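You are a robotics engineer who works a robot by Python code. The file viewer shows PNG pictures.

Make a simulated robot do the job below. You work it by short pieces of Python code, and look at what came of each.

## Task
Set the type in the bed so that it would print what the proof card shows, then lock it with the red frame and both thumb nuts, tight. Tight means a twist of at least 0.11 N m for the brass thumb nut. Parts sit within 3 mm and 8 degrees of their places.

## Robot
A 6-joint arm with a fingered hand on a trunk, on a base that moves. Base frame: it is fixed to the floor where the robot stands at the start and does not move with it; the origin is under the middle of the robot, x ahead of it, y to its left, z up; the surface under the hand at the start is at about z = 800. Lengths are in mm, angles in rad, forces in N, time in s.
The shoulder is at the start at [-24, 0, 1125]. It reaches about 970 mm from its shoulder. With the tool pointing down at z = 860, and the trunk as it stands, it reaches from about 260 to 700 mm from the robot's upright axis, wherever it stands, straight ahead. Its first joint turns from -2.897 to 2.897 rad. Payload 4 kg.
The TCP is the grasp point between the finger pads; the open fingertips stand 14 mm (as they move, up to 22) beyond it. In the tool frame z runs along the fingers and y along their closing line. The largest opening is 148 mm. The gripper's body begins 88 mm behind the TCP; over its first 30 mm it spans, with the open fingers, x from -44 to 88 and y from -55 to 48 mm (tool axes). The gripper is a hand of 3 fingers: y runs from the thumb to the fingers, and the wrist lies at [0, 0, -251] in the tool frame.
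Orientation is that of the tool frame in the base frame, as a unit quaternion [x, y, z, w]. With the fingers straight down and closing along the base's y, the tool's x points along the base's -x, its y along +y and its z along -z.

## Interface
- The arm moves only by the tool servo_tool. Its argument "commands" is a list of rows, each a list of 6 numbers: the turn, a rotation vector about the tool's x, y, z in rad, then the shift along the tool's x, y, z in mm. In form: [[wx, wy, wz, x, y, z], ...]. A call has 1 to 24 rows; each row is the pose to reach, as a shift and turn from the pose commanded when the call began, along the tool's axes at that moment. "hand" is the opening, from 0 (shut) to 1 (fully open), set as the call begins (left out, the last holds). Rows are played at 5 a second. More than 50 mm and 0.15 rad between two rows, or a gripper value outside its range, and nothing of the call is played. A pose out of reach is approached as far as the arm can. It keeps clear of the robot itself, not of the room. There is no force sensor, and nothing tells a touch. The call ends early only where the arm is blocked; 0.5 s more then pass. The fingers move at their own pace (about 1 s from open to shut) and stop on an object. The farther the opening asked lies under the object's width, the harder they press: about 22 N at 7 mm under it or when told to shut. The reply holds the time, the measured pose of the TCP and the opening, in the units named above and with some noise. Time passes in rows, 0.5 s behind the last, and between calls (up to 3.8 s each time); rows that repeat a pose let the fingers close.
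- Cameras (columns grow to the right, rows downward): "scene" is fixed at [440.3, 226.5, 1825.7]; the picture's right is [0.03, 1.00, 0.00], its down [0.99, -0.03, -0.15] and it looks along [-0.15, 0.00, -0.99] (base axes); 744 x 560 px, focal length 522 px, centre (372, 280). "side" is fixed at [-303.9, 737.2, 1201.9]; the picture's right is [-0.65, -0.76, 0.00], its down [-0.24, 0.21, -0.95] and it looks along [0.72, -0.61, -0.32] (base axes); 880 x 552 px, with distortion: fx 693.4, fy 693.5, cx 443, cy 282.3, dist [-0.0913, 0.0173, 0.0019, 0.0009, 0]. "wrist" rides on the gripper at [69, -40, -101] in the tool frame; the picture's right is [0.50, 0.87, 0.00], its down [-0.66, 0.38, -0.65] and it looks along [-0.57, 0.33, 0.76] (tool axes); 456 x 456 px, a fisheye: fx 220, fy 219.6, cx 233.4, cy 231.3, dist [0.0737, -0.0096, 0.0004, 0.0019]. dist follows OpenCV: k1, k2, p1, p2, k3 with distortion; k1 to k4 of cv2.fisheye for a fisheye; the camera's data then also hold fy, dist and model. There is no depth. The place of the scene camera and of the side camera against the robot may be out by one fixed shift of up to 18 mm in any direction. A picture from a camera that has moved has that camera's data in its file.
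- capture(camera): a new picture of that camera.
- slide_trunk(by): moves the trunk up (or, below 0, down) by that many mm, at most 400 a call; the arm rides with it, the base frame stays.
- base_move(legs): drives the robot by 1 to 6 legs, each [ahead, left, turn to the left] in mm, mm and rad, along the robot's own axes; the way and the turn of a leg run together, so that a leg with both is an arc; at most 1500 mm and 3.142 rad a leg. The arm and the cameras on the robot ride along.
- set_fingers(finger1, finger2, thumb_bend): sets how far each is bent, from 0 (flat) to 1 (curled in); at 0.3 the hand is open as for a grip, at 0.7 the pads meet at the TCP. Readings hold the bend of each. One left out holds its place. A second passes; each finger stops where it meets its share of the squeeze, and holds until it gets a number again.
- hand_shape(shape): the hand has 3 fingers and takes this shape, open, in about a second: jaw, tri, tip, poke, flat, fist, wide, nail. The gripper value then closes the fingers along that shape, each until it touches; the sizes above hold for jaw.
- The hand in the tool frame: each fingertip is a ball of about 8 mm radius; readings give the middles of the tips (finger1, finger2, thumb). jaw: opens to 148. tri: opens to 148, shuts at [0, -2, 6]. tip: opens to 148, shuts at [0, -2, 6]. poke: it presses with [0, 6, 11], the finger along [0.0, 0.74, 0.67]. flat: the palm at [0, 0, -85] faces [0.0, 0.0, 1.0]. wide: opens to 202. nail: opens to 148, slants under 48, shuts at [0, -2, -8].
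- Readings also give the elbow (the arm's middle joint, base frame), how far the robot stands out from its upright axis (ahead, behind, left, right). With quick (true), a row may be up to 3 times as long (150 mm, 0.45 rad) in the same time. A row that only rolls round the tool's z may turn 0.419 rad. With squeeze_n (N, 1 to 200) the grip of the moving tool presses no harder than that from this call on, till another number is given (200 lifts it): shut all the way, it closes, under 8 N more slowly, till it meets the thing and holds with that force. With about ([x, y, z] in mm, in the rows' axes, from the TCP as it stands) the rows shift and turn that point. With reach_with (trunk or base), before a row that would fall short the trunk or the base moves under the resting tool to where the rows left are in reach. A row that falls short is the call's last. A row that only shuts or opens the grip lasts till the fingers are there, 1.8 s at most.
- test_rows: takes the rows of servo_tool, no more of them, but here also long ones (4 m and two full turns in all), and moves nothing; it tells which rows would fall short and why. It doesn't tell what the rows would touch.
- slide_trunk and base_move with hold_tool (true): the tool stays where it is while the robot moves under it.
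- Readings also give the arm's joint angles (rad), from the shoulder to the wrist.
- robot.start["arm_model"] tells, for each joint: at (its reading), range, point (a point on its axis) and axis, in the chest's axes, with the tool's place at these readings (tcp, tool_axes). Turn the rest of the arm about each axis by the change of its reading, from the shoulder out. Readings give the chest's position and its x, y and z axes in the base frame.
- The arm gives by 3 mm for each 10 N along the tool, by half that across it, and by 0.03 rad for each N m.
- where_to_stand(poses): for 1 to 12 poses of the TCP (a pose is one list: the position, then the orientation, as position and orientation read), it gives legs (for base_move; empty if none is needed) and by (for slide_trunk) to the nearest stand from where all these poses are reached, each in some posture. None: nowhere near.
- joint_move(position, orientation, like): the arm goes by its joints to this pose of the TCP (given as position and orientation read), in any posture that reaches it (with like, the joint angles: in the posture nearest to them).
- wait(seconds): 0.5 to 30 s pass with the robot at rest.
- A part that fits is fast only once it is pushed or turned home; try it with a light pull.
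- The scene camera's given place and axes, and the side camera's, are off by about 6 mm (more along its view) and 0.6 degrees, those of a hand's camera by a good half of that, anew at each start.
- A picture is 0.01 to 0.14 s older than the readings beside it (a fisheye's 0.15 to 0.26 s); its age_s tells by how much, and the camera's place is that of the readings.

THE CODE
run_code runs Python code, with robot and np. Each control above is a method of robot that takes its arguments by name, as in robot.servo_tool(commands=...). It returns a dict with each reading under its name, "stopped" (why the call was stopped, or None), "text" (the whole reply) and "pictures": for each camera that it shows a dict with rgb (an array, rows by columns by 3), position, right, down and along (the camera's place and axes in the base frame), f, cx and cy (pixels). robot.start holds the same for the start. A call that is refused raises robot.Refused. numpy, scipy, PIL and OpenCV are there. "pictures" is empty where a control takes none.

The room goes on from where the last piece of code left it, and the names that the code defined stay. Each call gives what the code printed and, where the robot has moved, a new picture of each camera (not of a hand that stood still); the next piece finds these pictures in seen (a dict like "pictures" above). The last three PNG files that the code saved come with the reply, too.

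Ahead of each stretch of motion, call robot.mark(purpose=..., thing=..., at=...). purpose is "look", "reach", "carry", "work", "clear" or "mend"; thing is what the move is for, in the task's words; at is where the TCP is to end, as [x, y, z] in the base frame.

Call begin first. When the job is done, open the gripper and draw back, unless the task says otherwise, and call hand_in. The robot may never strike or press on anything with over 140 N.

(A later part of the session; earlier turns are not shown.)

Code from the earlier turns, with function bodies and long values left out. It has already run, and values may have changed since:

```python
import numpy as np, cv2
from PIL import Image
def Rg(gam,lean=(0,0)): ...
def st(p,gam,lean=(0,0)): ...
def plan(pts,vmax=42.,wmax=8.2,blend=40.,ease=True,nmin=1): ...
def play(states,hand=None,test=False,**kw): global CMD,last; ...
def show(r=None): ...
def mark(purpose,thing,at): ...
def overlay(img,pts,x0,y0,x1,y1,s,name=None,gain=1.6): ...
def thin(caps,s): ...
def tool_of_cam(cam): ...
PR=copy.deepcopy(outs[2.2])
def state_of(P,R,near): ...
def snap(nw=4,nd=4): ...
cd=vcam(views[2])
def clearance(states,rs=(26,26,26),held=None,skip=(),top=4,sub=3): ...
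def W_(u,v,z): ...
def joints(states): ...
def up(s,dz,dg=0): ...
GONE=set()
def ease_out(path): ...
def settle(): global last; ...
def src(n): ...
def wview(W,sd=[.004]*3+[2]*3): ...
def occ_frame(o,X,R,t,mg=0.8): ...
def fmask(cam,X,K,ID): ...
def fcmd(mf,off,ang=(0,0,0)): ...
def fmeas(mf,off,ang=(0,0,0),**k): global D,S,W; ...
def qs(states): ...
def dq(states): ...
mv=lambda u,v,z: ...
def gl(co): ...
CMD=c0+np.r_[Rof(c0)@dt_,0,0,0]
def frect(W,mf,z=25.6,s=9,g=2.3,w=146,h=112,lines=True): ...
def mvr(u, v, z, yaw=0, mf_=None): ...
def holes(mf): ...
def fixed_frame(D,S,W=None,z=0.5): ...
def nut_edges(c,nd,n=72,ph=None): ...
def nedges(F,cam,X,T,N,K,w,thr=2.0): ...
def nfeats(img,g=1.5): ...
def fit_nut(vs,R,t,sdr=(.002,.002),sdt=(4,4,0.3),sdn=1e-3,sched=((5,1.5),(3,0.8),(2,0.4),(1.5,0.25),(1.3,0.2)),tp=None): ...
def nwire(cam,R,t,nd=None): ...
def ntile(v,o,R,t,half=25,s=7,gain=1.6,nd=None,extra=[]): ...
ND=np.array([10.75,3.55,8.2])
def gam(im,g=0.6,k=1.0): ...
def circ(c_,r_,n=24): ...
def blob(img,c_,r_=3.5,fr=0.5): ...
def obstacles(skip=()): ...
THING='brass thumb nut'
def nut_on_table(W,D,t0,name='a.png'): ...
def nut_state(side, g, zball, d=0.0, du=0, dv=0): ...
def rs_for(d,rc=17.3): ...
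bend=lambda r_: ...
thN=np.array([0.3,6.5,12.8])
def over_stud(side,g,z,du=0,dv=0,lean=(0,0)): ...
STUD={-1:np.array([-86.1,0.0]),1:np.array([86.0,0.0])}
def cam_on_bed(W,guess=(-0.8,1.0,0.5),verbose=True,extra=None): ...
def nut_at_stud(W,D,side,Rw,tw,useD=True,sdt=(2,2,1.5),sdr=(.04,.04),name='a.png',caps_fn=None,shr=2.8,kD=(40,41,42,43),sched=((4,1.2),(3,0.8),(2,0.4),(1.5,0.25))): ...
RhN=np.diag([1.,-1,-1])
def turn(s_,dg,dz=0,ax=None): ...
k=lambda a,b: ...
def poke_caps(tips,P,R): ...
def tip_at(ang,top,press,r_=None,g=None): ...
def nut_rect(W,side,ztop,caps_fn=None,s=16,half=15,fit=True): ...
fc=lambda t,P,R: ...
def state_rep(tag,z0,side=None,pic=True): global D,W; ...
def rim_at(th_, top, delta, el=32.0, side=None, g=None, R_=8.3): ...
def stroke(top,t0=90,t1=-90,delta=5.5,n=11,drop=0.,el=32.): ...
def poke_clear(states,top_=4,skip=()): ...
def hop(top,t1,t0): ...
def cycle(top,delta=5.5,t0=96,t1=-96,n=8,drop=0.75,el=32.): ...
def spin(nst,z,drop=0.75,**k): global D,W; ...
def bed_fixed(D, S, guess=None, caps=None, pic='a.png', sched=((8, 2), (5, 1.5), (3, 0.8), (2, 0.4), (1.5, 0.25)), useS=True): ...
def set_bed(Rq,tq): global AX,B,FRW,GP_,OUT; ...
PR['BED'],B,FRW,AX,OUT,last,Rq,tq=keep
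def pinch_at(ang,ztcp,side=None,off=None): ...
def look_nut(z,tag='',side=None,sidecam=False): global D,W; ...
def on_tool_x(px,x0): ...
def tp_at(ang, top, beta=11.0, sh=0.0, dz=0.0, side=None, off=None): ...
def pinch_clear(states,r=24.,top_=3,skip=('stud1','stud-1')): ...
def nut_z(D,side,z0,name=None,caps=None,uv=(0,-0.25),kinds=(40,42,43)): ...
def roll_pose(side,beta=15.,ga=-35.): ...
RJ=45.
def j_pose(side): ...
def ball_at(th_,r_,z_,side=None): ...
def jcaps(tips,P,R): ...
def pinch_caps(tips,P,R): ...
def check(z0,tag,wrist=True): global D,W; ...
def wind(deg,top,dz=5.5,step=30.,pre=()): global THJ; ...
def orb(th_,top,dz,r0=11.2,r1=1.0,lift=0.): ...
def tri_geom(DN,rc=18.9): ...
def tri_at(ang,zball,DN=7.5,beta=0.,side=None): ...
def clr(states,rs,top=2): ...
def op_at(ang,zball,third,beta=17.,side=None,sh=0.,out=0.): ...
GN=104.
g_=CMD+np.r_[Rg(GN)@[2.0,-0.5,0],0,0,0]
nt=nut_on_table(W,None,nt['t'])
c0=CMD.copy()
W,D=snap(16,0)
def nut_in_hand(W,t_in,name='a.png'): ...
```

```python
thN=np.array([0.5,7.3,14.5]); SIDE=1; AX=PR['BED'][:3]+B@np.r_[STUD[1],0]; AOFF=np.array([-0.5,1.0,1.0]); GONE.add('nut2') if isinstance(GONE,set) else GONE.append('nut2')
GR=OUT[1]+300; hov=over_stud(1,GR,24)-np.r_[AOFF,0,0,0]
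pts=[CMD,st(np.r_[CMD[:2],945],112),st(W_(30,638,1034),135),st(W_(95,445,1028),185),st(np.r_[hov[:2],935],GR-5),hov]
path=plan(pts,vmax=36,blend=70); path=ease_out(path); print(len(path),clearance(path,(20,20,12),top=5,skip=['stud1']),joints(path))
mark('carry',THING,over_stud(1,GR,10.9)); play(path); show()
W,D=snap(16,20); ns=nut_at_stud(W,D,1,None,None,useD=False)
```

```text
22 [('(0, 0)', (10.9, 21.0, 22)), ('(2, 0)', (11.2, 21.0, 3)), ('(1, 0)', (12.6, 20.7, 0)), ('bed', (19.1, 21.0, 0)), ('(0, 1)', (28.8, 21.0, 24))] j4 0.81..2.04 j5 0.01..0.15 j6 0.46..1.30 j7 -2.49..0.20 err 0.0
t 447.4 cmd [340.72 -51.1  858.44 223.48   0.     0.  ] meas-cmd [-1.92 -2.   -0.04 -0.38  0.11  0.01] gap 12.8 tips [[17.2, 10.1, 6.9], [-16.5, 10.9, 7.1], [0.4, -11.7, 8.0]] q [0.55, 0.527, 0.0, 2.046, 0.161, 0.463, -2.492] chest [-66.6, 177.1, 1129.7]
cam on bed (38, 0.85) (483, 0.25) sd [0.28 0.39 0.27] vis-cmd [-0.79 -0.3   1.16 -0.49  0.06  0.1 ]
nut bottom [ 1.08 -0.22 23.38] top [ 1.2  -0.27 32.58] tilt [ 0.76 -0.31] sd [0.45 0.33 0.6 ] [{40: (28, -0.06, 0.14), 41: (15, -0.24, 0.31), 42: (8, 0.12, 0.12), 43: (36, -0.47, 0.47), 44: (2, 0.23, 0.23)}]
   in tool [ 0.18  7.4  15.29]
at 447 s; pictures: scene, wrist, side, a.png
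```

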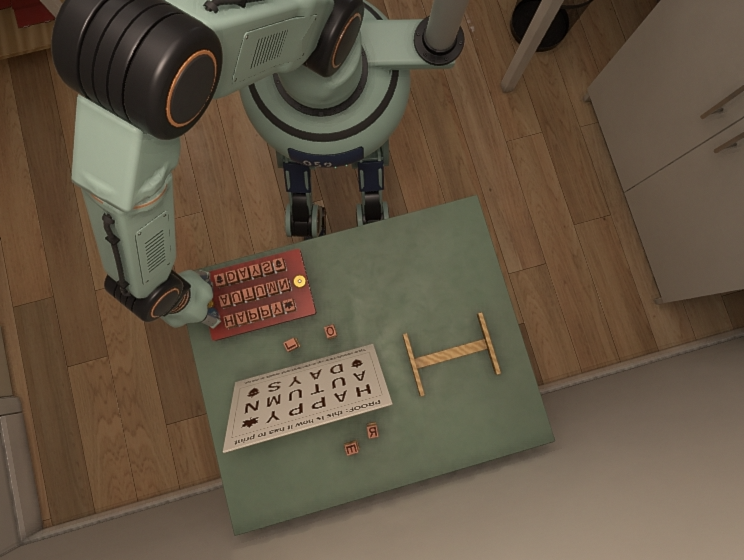

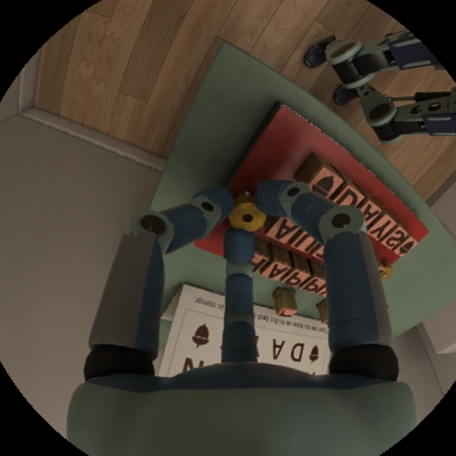

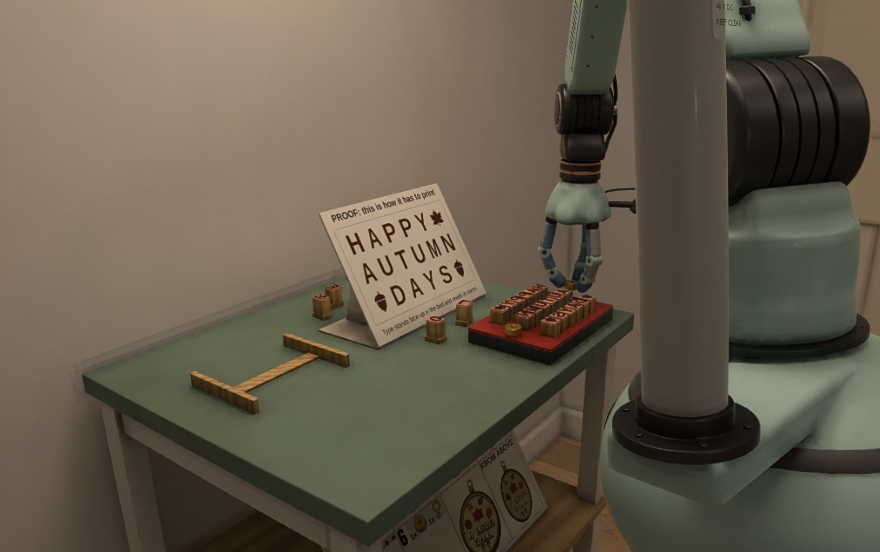

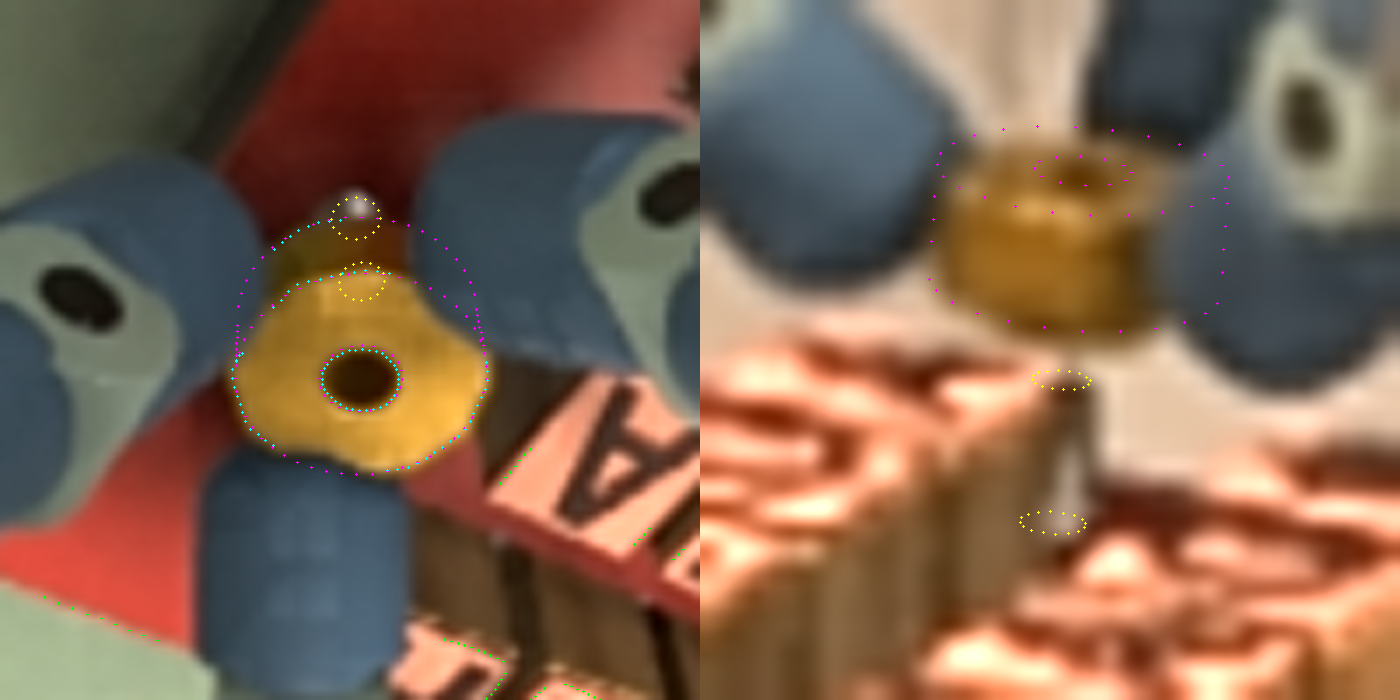

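```python
c0=CMD.copy(); play([mv(-0.9,0.1,-1.5),mv(-0.9,0.1,-3),mv(-0.9,0.1,-3)]); show()
W,D=snap(16,20); ns=nut_at_stud(W,D,1,None,None,useD=False)
```

```text
t 448.1 cmd [340.61 -50.2  855.44 223.48   0.     0.  ] meas-cmd [-0.31 -1.5   0.76 -0.38  0.23  0.03] gap 12.8 tips [[17.2, 10.1, 6.9], [-16.5, 10.9, 7.1], [0.4, -11.7, 8.0]] q [0.546, 0.532, 0.0, 2.044, 0.161, 0.459, -2.487] chest [-66.5, 177.1, 1129.7]
cam on bed (38, 0.93) (491, 0.25) sd [0.28 0.38 0.27] vis-cmd [ 0.48 -0.89  2.95 -0.59  0.1   0.11]
nut bottom [ 1.04  1.04 22.16] top [ 1.15  0.97 31.36] tilt [ 0.71 -0.43] sd [0.45 0.33 0.6 ] [{40: (28, -0.06, 0.12), 41: (15, -0.25, 0.27), 42: (8, 0.12, 0.12), 43: (36, -0.48, 0.48), 44: (2, 0.23, 0.23)}]
   in tool [ 0.14  7.4  15.31]
at 448 s; pictures: scene, wrist, side, a.png
```

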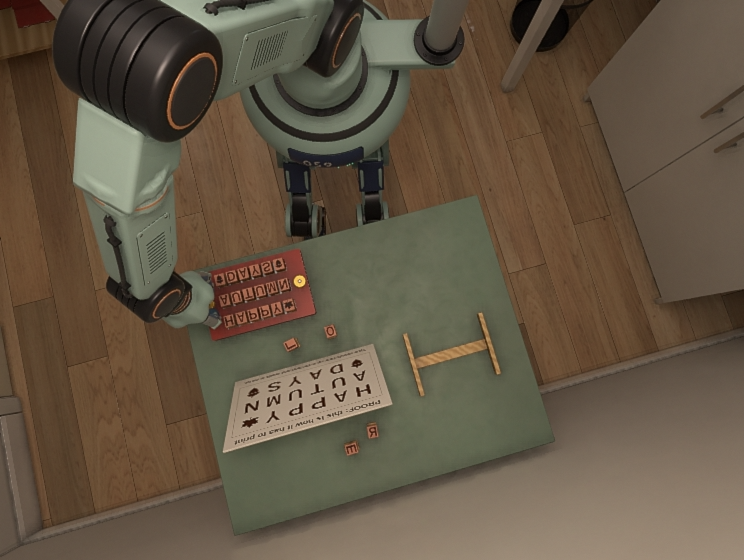

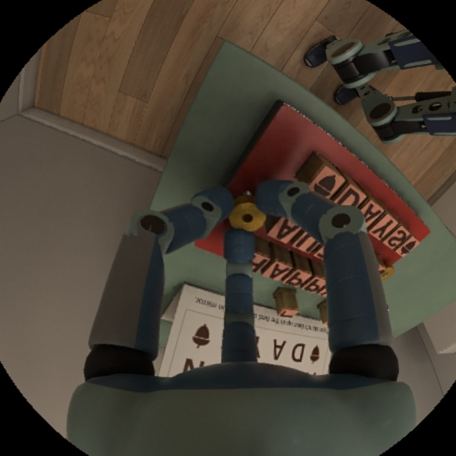

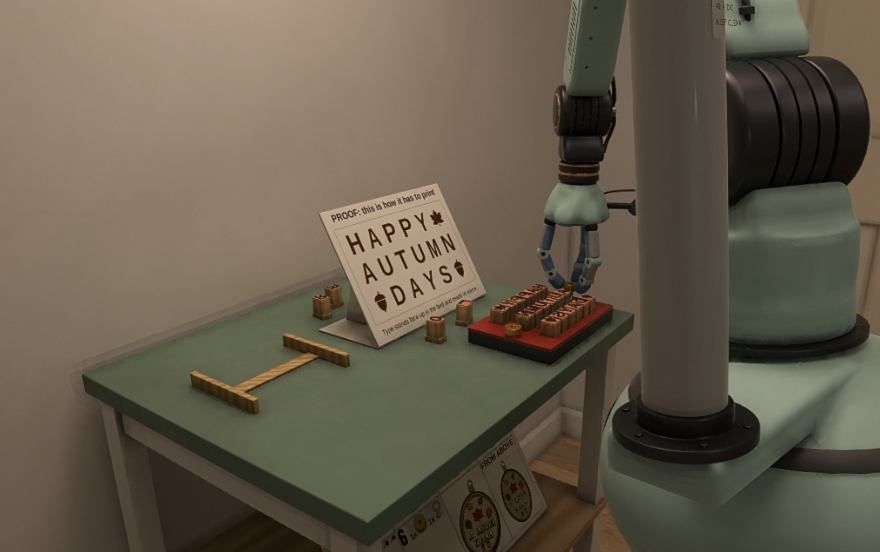

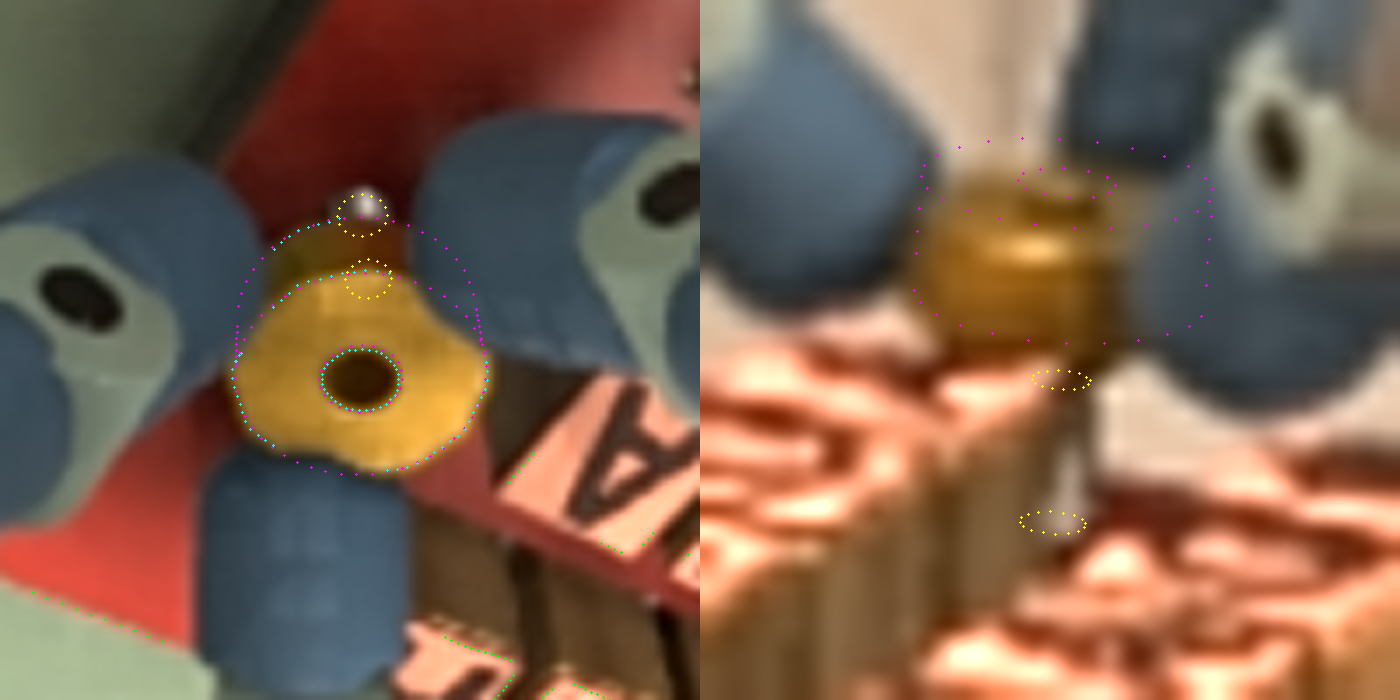

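```python
c0=CMD.copy(); play([mv(-0.3,-1.6,0),mv(-0.3,-1.6,0)]); show()
W,D=snap(16,30); ns=nut_at_stud(W,D,1,None,None,useD=True,kD=(40,42,43,44))
```

```text
t 448.6 cmd [338.99 -50.29 855.44 223.48   0.     0.  ] meas-cmd [-1.79 -0.31 -0.24 -0.38  0.23  0.03] gap 12.8 tips [[17.2, 10.1, 6.9], [-16.5, 10.9, 7.1], [0.4, -11.7, 8.0]] q [0.548, 0.532, 0.0, 2.051, 0.162, 0.452, -2.492] chest [-66.6, 177.1, 1129.7]
cam on bed (38, 0.66) (333, 0.2) sd [0.4  0.44 0.42] vis-cmd [-2.49 -1.71  3.11 -0.46 -0.06 -0.1 ]
nut bottom [ 1.32 -4.2  23.11] top [ 1.32 -4.26 32.31] tilt [-0.04 -0.39] sd [0.24 0.2  0.23] [{40: (30, 0.03, 0.14), 41: (15, -0.19, 0.24), 42: (8, 0.21, 0.21), 43: (36, -0.46, 0.46), 44: (2, 0.28, 0.28)}, {42: (3, -0.92, 1.16), 43: (27, 0.34, 0.34)}]
   in tool [ 0.71  6.97 14.49]
at 449 s; pictures: scene, wrist, side, a.png
```

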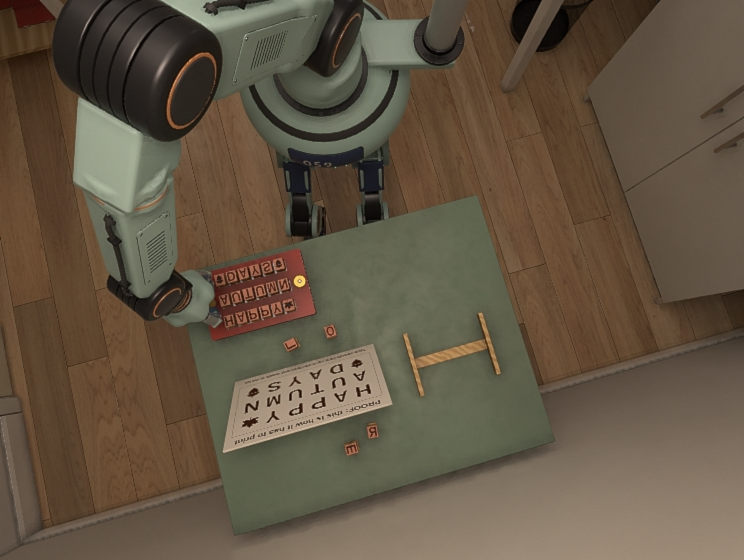

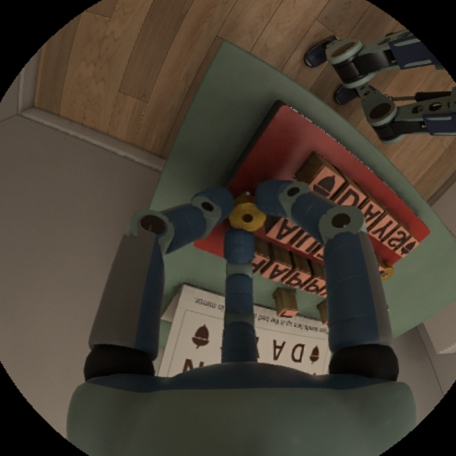

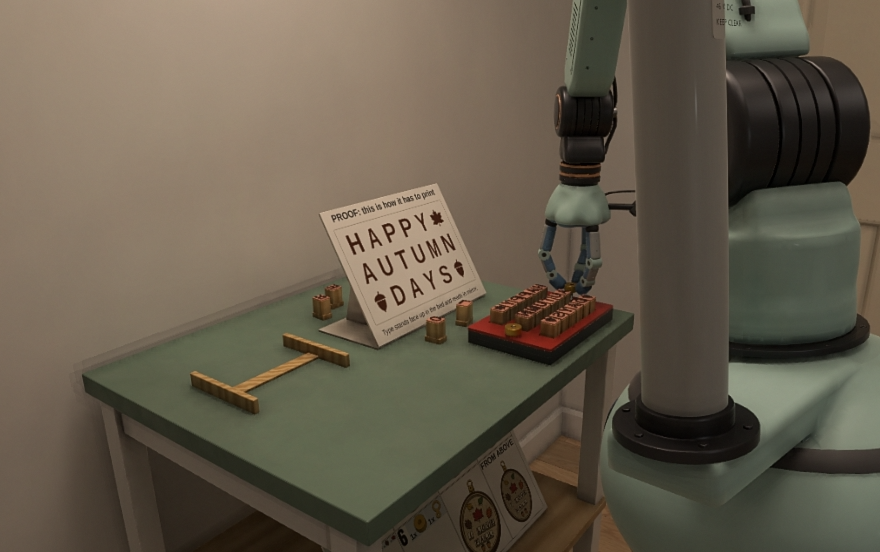

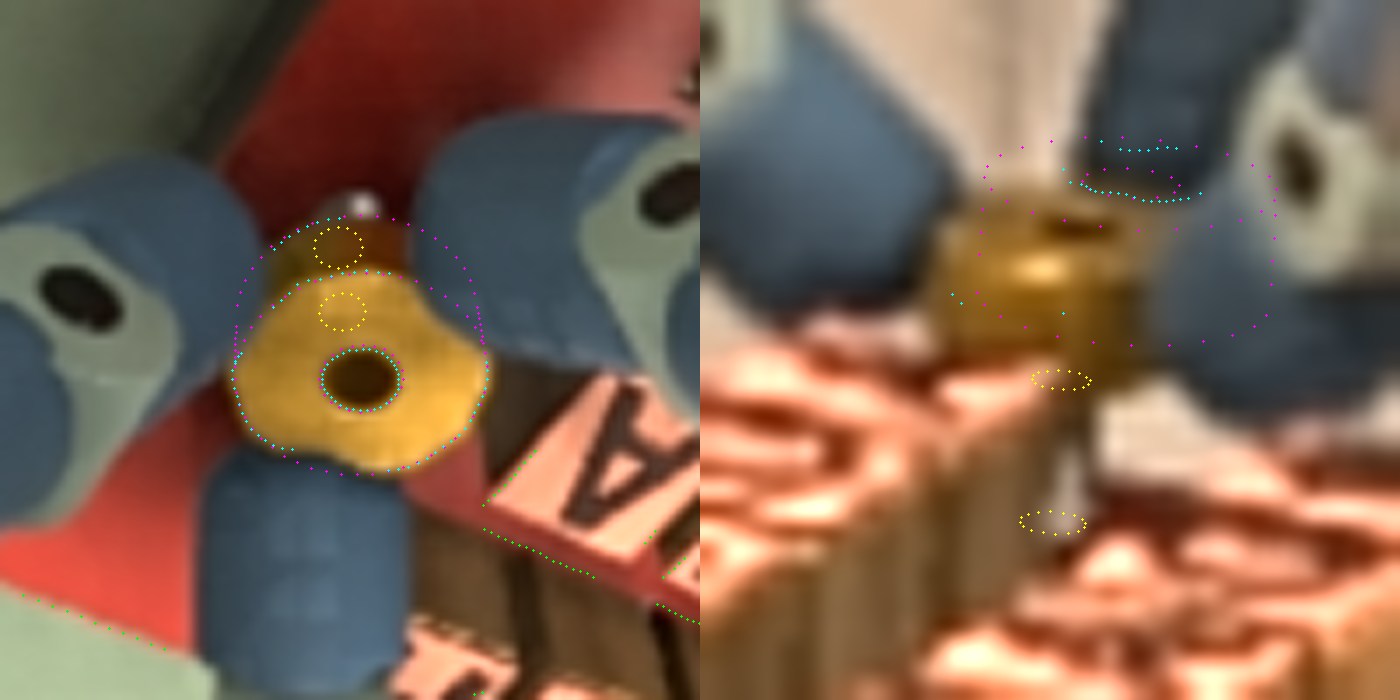

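```python
s_=open('lib12.py').read(); s_=s_[:s_.index('def nut_at_stud')]
s_=s_.replace('def cam_on_bed(W,guess=(-0.8,1.0,0.5),verbose=True,extra=None):','def cam_on_bed1(W,c_init,verbose=False,extra=None):').replace("p={'c':np.zeros(6)}","p={'c':np.r_[0,0,0,c_init]}")
s_=s_.replace("return cam,P2,R2,np.vstack([e,e2])","r1,r2=f1(p['c']),f2(p['c']); return cam,P2,R2,np.vstack([e,e2]),(np.abs(r1)<0.4).sum()+(np.abs(r2)<0.4).sum(),md(r1),md(r2),p['c']").replace('((3.5,1.2),(2.5,0.6)','((2.5,1.0),(2.2,0.6)')
exec(s_)
def cam_on_bed(W,guess=None,verbose=True,extra=None):
    rs=[cam_on_bed1(W,np.array(c_,float),extra=extra) for c_ in[(0,0,0),(2,2,0),(2,-2,0),(-2,2,0),(-2,-2,0),(0,0,2.5),(0,0,-2.5)]]; b=max(rs,key=lambda r:r[4])
    if verbose: print('cam on bed',b[4],b[5],b[6],'vis-cmd',state_of(b[1],b[2],CMD[3])-CMD,'others',sorted([int(r[4]) for r in rs])[::-1])
    return b[:4]
ns=nut_at_stud(W,D,1,None,None,useD=False)
cam,P2,R2,e=cam_on_bed(W); Image.fromarray(overlay(W['rgb'],[(e,(0,255,0))],190,90,440,320,4,gain=2.2)).save('b.png')
```

```text
cam on bed 371 (40, 0.89) (492, 0.25) vis-cmd [ 1.63 -0.52  2.45 -0.61  0.09  0.07] others [371, 370, 264, 262, 143, 118, 56]
nut bottom [ 0.68  0.52 21.75] top [ 0.8   0.49 30.95] tilt [ 0.75 -0.17] sd [0.45 0.33 0.6 ] [{40: (29, -0.07, 0.13), 41: (15, -0.22, 0.31), 42: (8, 0.06, 0.08), 43: (36, -0.47, 0.47), 44: (2, 0.27, 0.27)}]
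   in tool [ 0.27  7.36 15.21]
cam on bed 371 (40, 0.89) (492, 0.25) vis-cmd [ 1.63 -0.52  2.45 -0.61  0.09  0.07] others [371, 370, 264, 262, 143, 118, 56]
at 449 s; pictures: a.png, b.png
```

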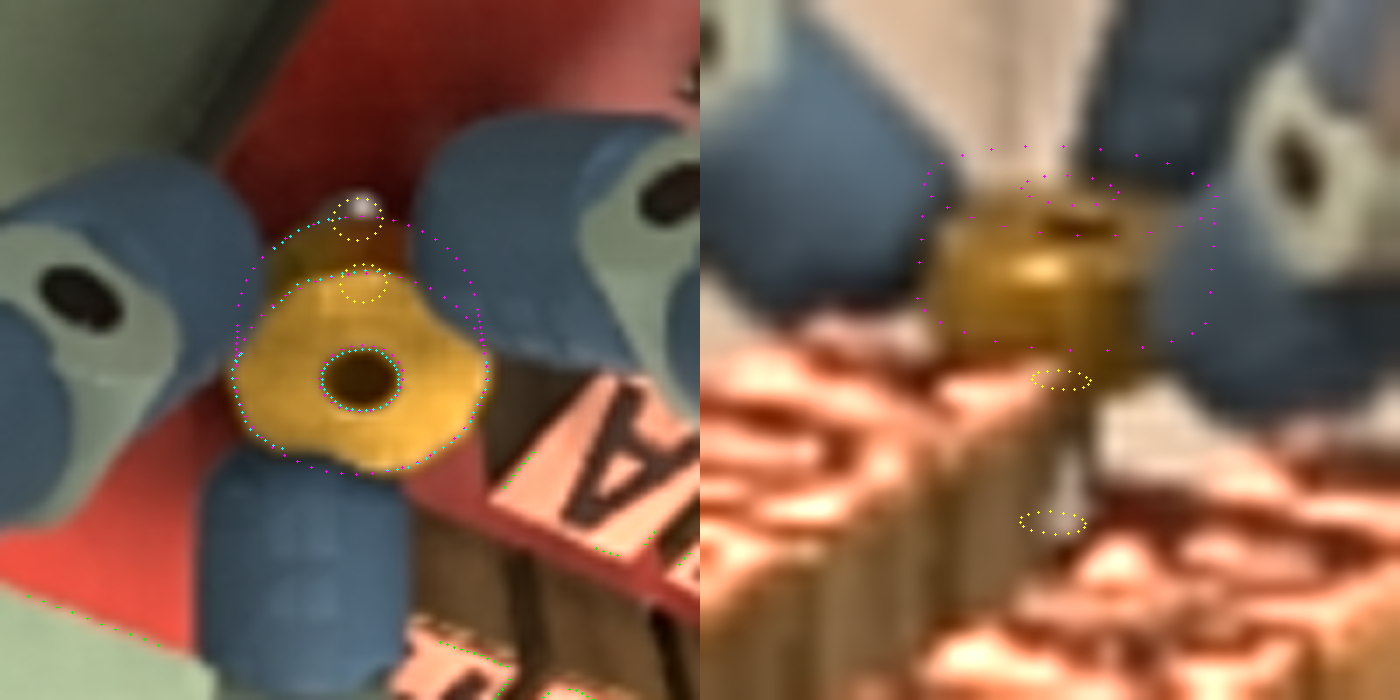

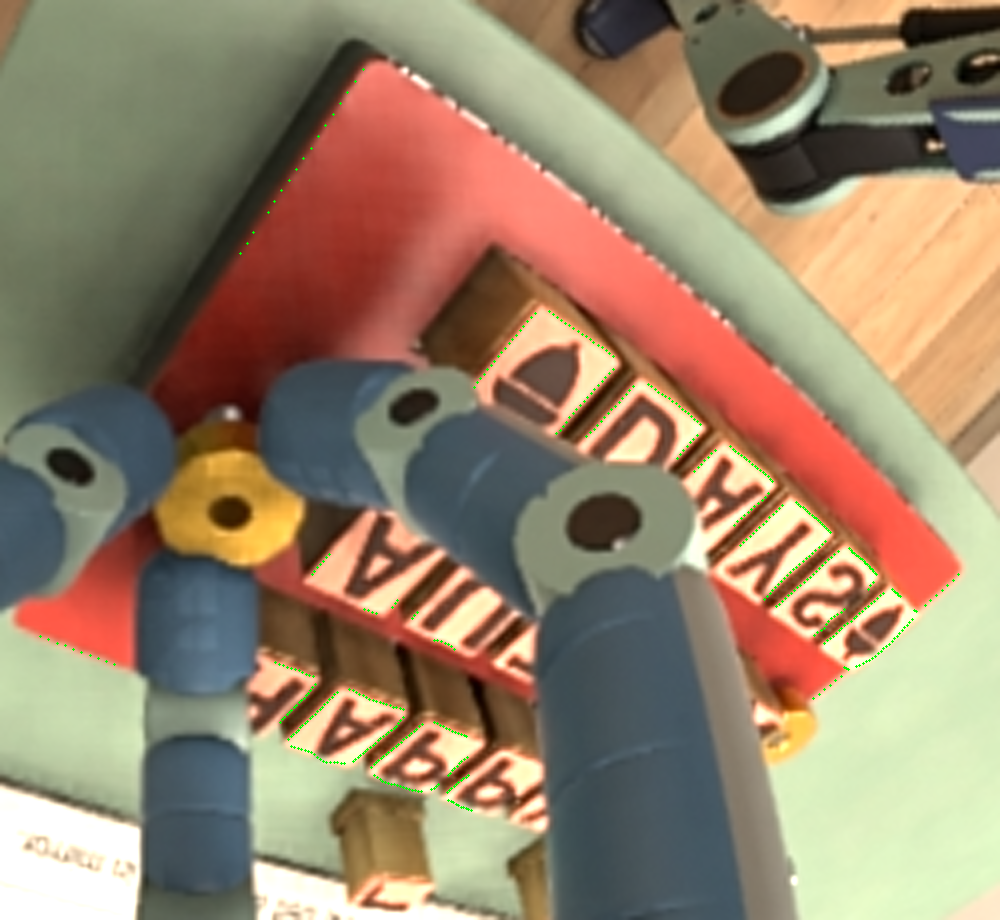

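```python
settle(); show(); W,D=snap(16,30); ns=nut_at_stud(W,D,1,None,None,useD=False)
```

```text
t 449.1 cmd [338.99 -50.29 855.44 223.48   0.     0.  ] meas-cmd [-1.69 -0.41 -0.14 -0.38  0.11  0.01] gap 12.8 tips [[17.2, 10.1, 6.9], [-16.5, 10.9, 7.1], [0.4, -11.7, 8.0]] q [0.548, 0.532, 0.0, 2.051, 0.162, 0.452, -2.492] chest [-66.6, 177.1, 1129.7]
cam on bed 364 (38, 0.87) (478, 0.23) vis-cmd [ 0.11 -0.48  1.43 -0.58  0.1   0.04] others [364, 364, 364, 364, 251, 193, 166]
nut bottom [ 0.32 -0.99 20.78] top [ 0.45 -1.   29.98] tilt [ 0.81 -0.05] sd [0.43 0.32 0.58] [{40: (29, -0.07, 0.16), 41: (15, -0.26, 0.34), 42: (11, 0.09, 0.1), 43: (36, -0.49, 0.49), 44: (2, 0.21, 0.25)}]
   in tool [ 0.31  7.33 15.16]
at 449 s; pictures: scene, wrist, side, a.png
```

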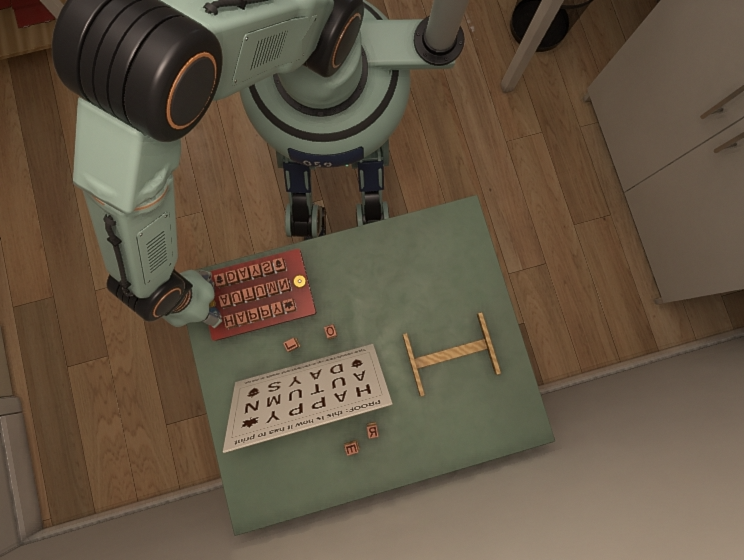

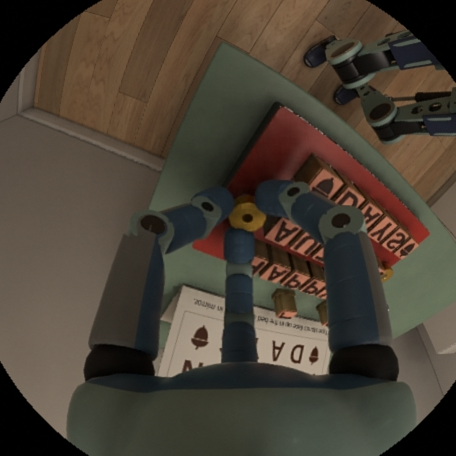

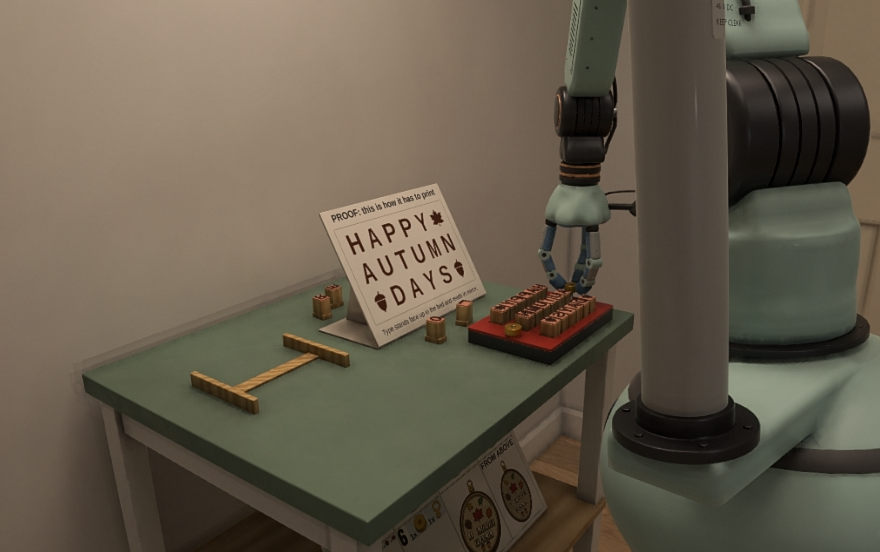

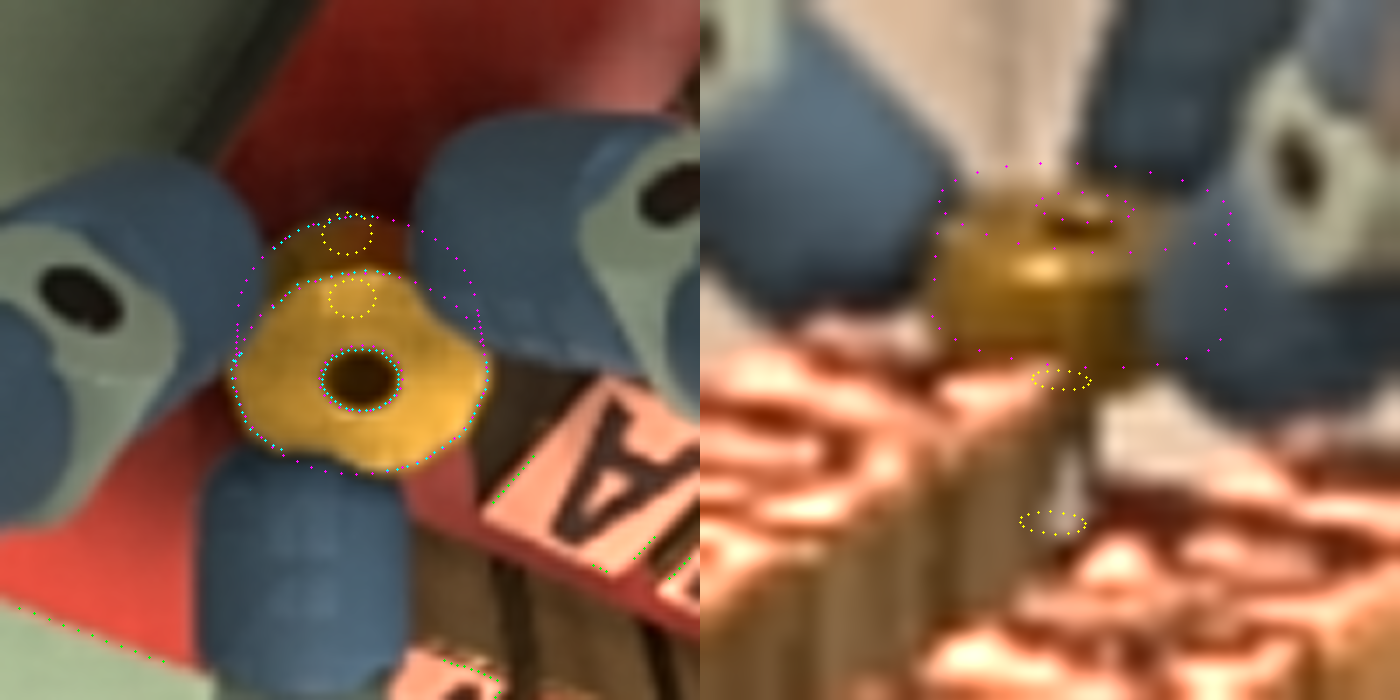

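```python
c0=CMD.copy(); play([mv(0.1,0.1,z_) for z_ in(-1,-2.5,-4,-4,-4)]); show(); W,D=snap(16,30); ns=nut_at_stud(W,D,1,None,None,useD=False)
```

```text
t 450.6 cmd [339.11 -50.36 851.44 223.48   0.     0.  ] meas-cmd [-1.21 -1.74  0.66 -0.38  0.11  0.01] gap 9.6 tips [[12.5, 10.3, 5.4], [-16.1, 7.6, 5.7], [0.4, -11.7, 8.0]] q [0.548, 0.541, 0.0, 2.051, 0.166, 0.443, -2.496] chest [-66.5, 177.1, 1129.7]
cam on bed 389 (36, 0.87) (525, 0.23) vis-cmd [-0.36 -0.56  1.58 -0.59  0.07  0.1 ] others [389, 389, 389, 367, 297, 232, 188]
nut bottom [ 1.34 -2.18 14.59] top [ 1.34 -2.02 23.79] tilt [-0.03  1.  ] sd [0.72 0.41 1.  ] [{40: (12, 0.0, 0.35), 41: (9, 0.01, 0.09), 42: (7, 0.37, 0.37), 43: (18, -0.25, 0.28)}]
   in tool [ 1.09  6.37 17.49]
at 451 s; pictures: scene, wrist, side, a.png
```

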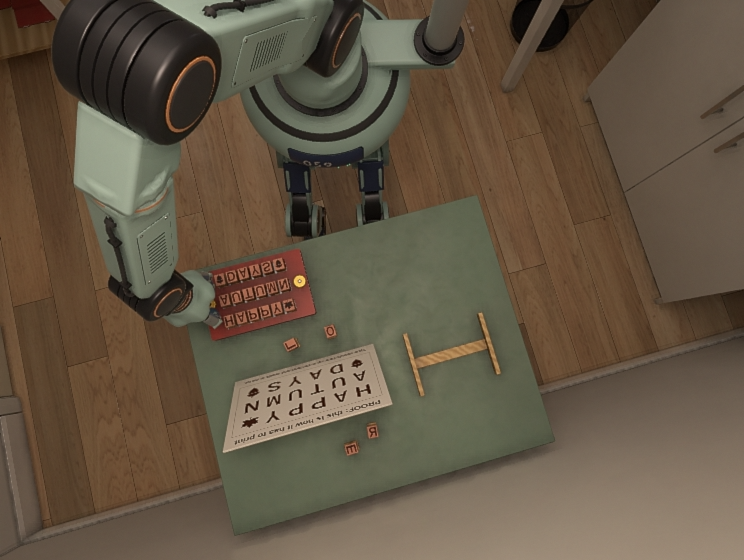

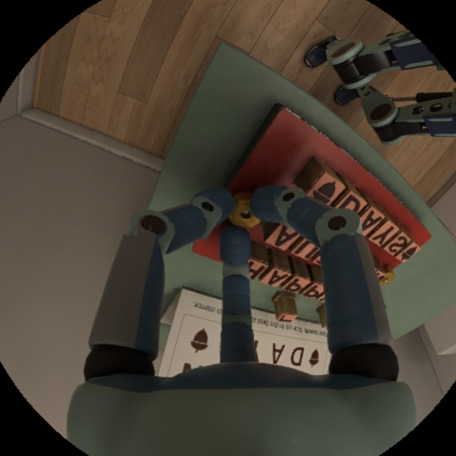

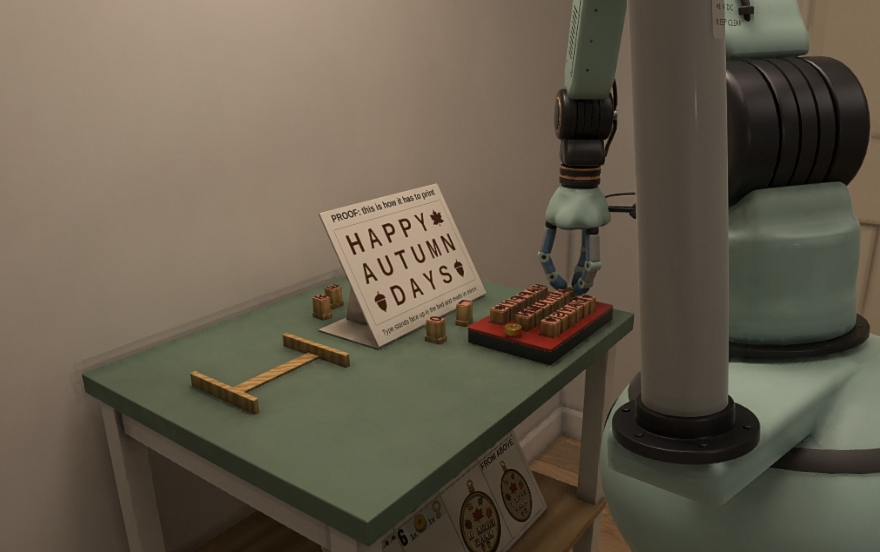

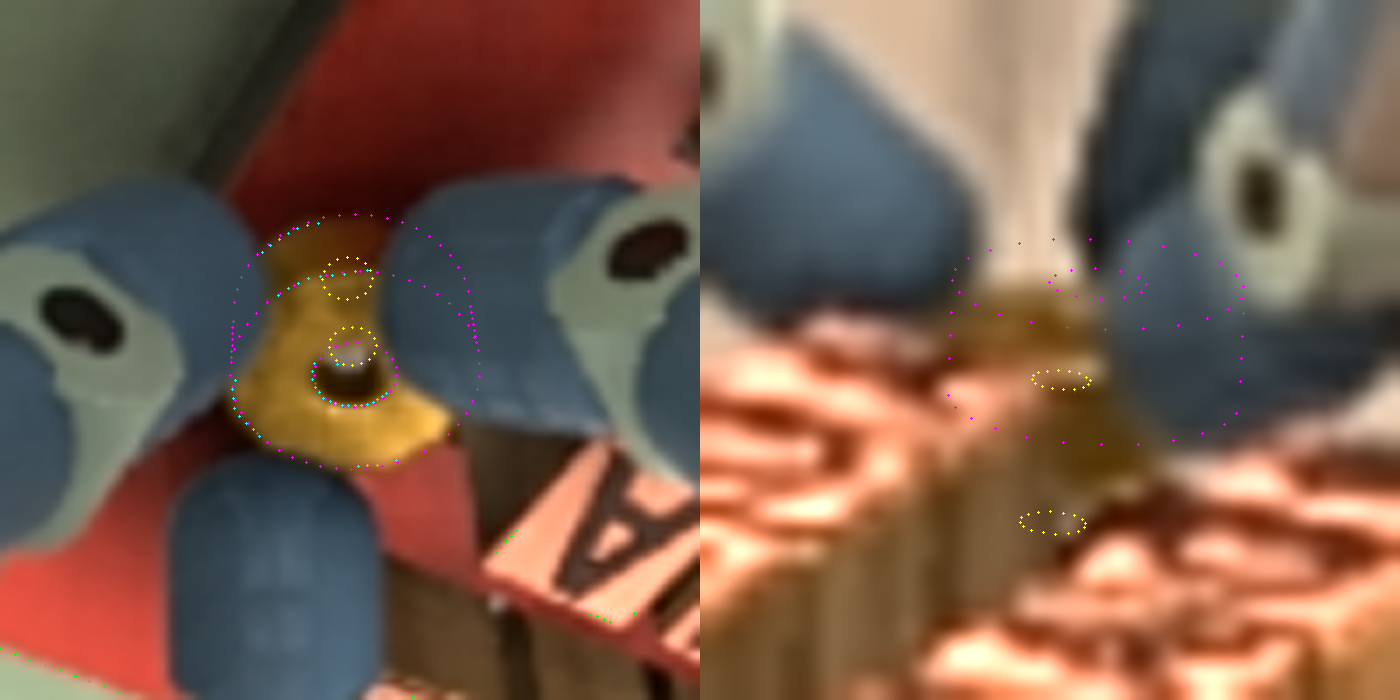

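```python
TOP=10.9+ND[2]; THJ=60.; AOFF=np.array([-0.2,-0.5,1.2]); TJ=np.array([0,-45.3,5.7])
for top in(20.1,16.3):
    rows=[orb(t_,top,1.5) for t_ in range(0,360,30)]; print(clr(rows,(RJ,)*3,3),joints(rows))
h_=orb(THJ,TOP,-9); p1=[up(CMD,1),up(CMD,7),up(CMD,15)]; p2=list(plan([p1[-1],up(p1[-1]+(h_-p1[-1])*0.45,7),h_],vmax=10,wmax=4.5,blend=20))+[h_,h_]
print(np.round(p1+p2,1),joints(p1+p2),clr(p1,(23,)*3),clr(p2,(RJ,)*3))
mark('reach',THING,orb(THJ,TOP,0)); play(p1,hand=(23-8)/74.); play(p2,hand=(RJ-8)/74.,squeeze_n=200); show()
ph,it,inf=look_nut(10.9,'hoverJ2',sidecam=True)
c=cd.proj(AX+[0,0,16]).astype(int); Image.fromarray(overlay(D['rgb'],[(cd.proj(circ(AX+[0,0,20.1],11,30)),(0,255,255))],c[0]-17,c[1]-18,c[0]+18,c[1]+17,20,gain=2.2)).save('b.png')
```

```text
[('(1, 0)', 2.0), ('(0, 1)', 12.3), ('(2, 1)', 12.3)] j4 1.94..2.02 j5 0.40..0.42 j6 0.72..0.77 j7 -2.75..-2.71 err 0.0
[('(1, 0)', 2.0), ('(0, 1)', 8.5), ('(2, 1)', 8.5)] j4 1.94..2.02 j5 0.40..0.42 j6 0.72..0.76 j7 -2.76..-2.71 err 0.0
[[339.1 -50.4 852.4 223.5   0.    0. ]
 [339.1 -50.4 858.4 223.5   0.    0. ]
 [339.1 -50.4 866.4 223.5   0.    0. ]
 [339.2 -46.7 868.4 223.5   1.3   0.3]
 [339.3 -39.5 872.4 223.5   4.    1. ]
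 [339.4 -31.8 875.5 223.5   6.8   1.6]
 [339.5 -23.6 876.8 223.5   9.8   2.4]
 [339.6 -15.4 876.5 223.5  12.9   3.1]
 [339.7  -8.7 876.  223.5  15.3   3.7]
 [339.7  -5.4 875.8 223.5  16.5   4. ]
 [339.7  -5.4 875.8 223.5  16.5   4. ]
 [339.7  -5.4 875.8 223.5  16.5   4. ]] j4 1.95..2.05 j5 0.15..0.39 j6 0.44..0.79 j7 -2.70..-2.48 err 0.0 [('(2, 0)', 6.4), ('(0, 0)', 6.6)] [('(0, 0)', 9.4), ('(2, 0)', 9.4)]
t 453.9 cmd [339.74  -5.44 875.79 223.48  16.53   3.96] meas-cmd [-1.54 -1.26  1.61 -0.01  0.07 -0.38] gap 73.4 tips [[39.4, 21.9, 6.0], [-38.8, 22.5, 6.0], [0.7, -45.1, 6.6]] q [0.579, 0.553, 0.0, 1.953, 0.4, 0.782, -2.714] chest [-66.6, 177.1, 1129.7]
cam on bed 825 (123, 0.18) (891, 0.18) vis-cmd [ 0.35 -0.93  3.09 -0.14  0.01 -0.31] others [825, 825, 824, 823, 823, 499, 261]
vertex phase 5.0 deg (n 197, score 0.40 vs worst 0.97) off [0.35 0.04 0.  ]
nut in tool [ 10.63 -47.79  34.58] err [ 19.76 -42.51] | tips r [65.1 76.8 11.3] az [206. 140.  60.] z [38.3 38.8 18.4]
at 454 s; pictures: scene, wrist, side, a.png, b.png
```

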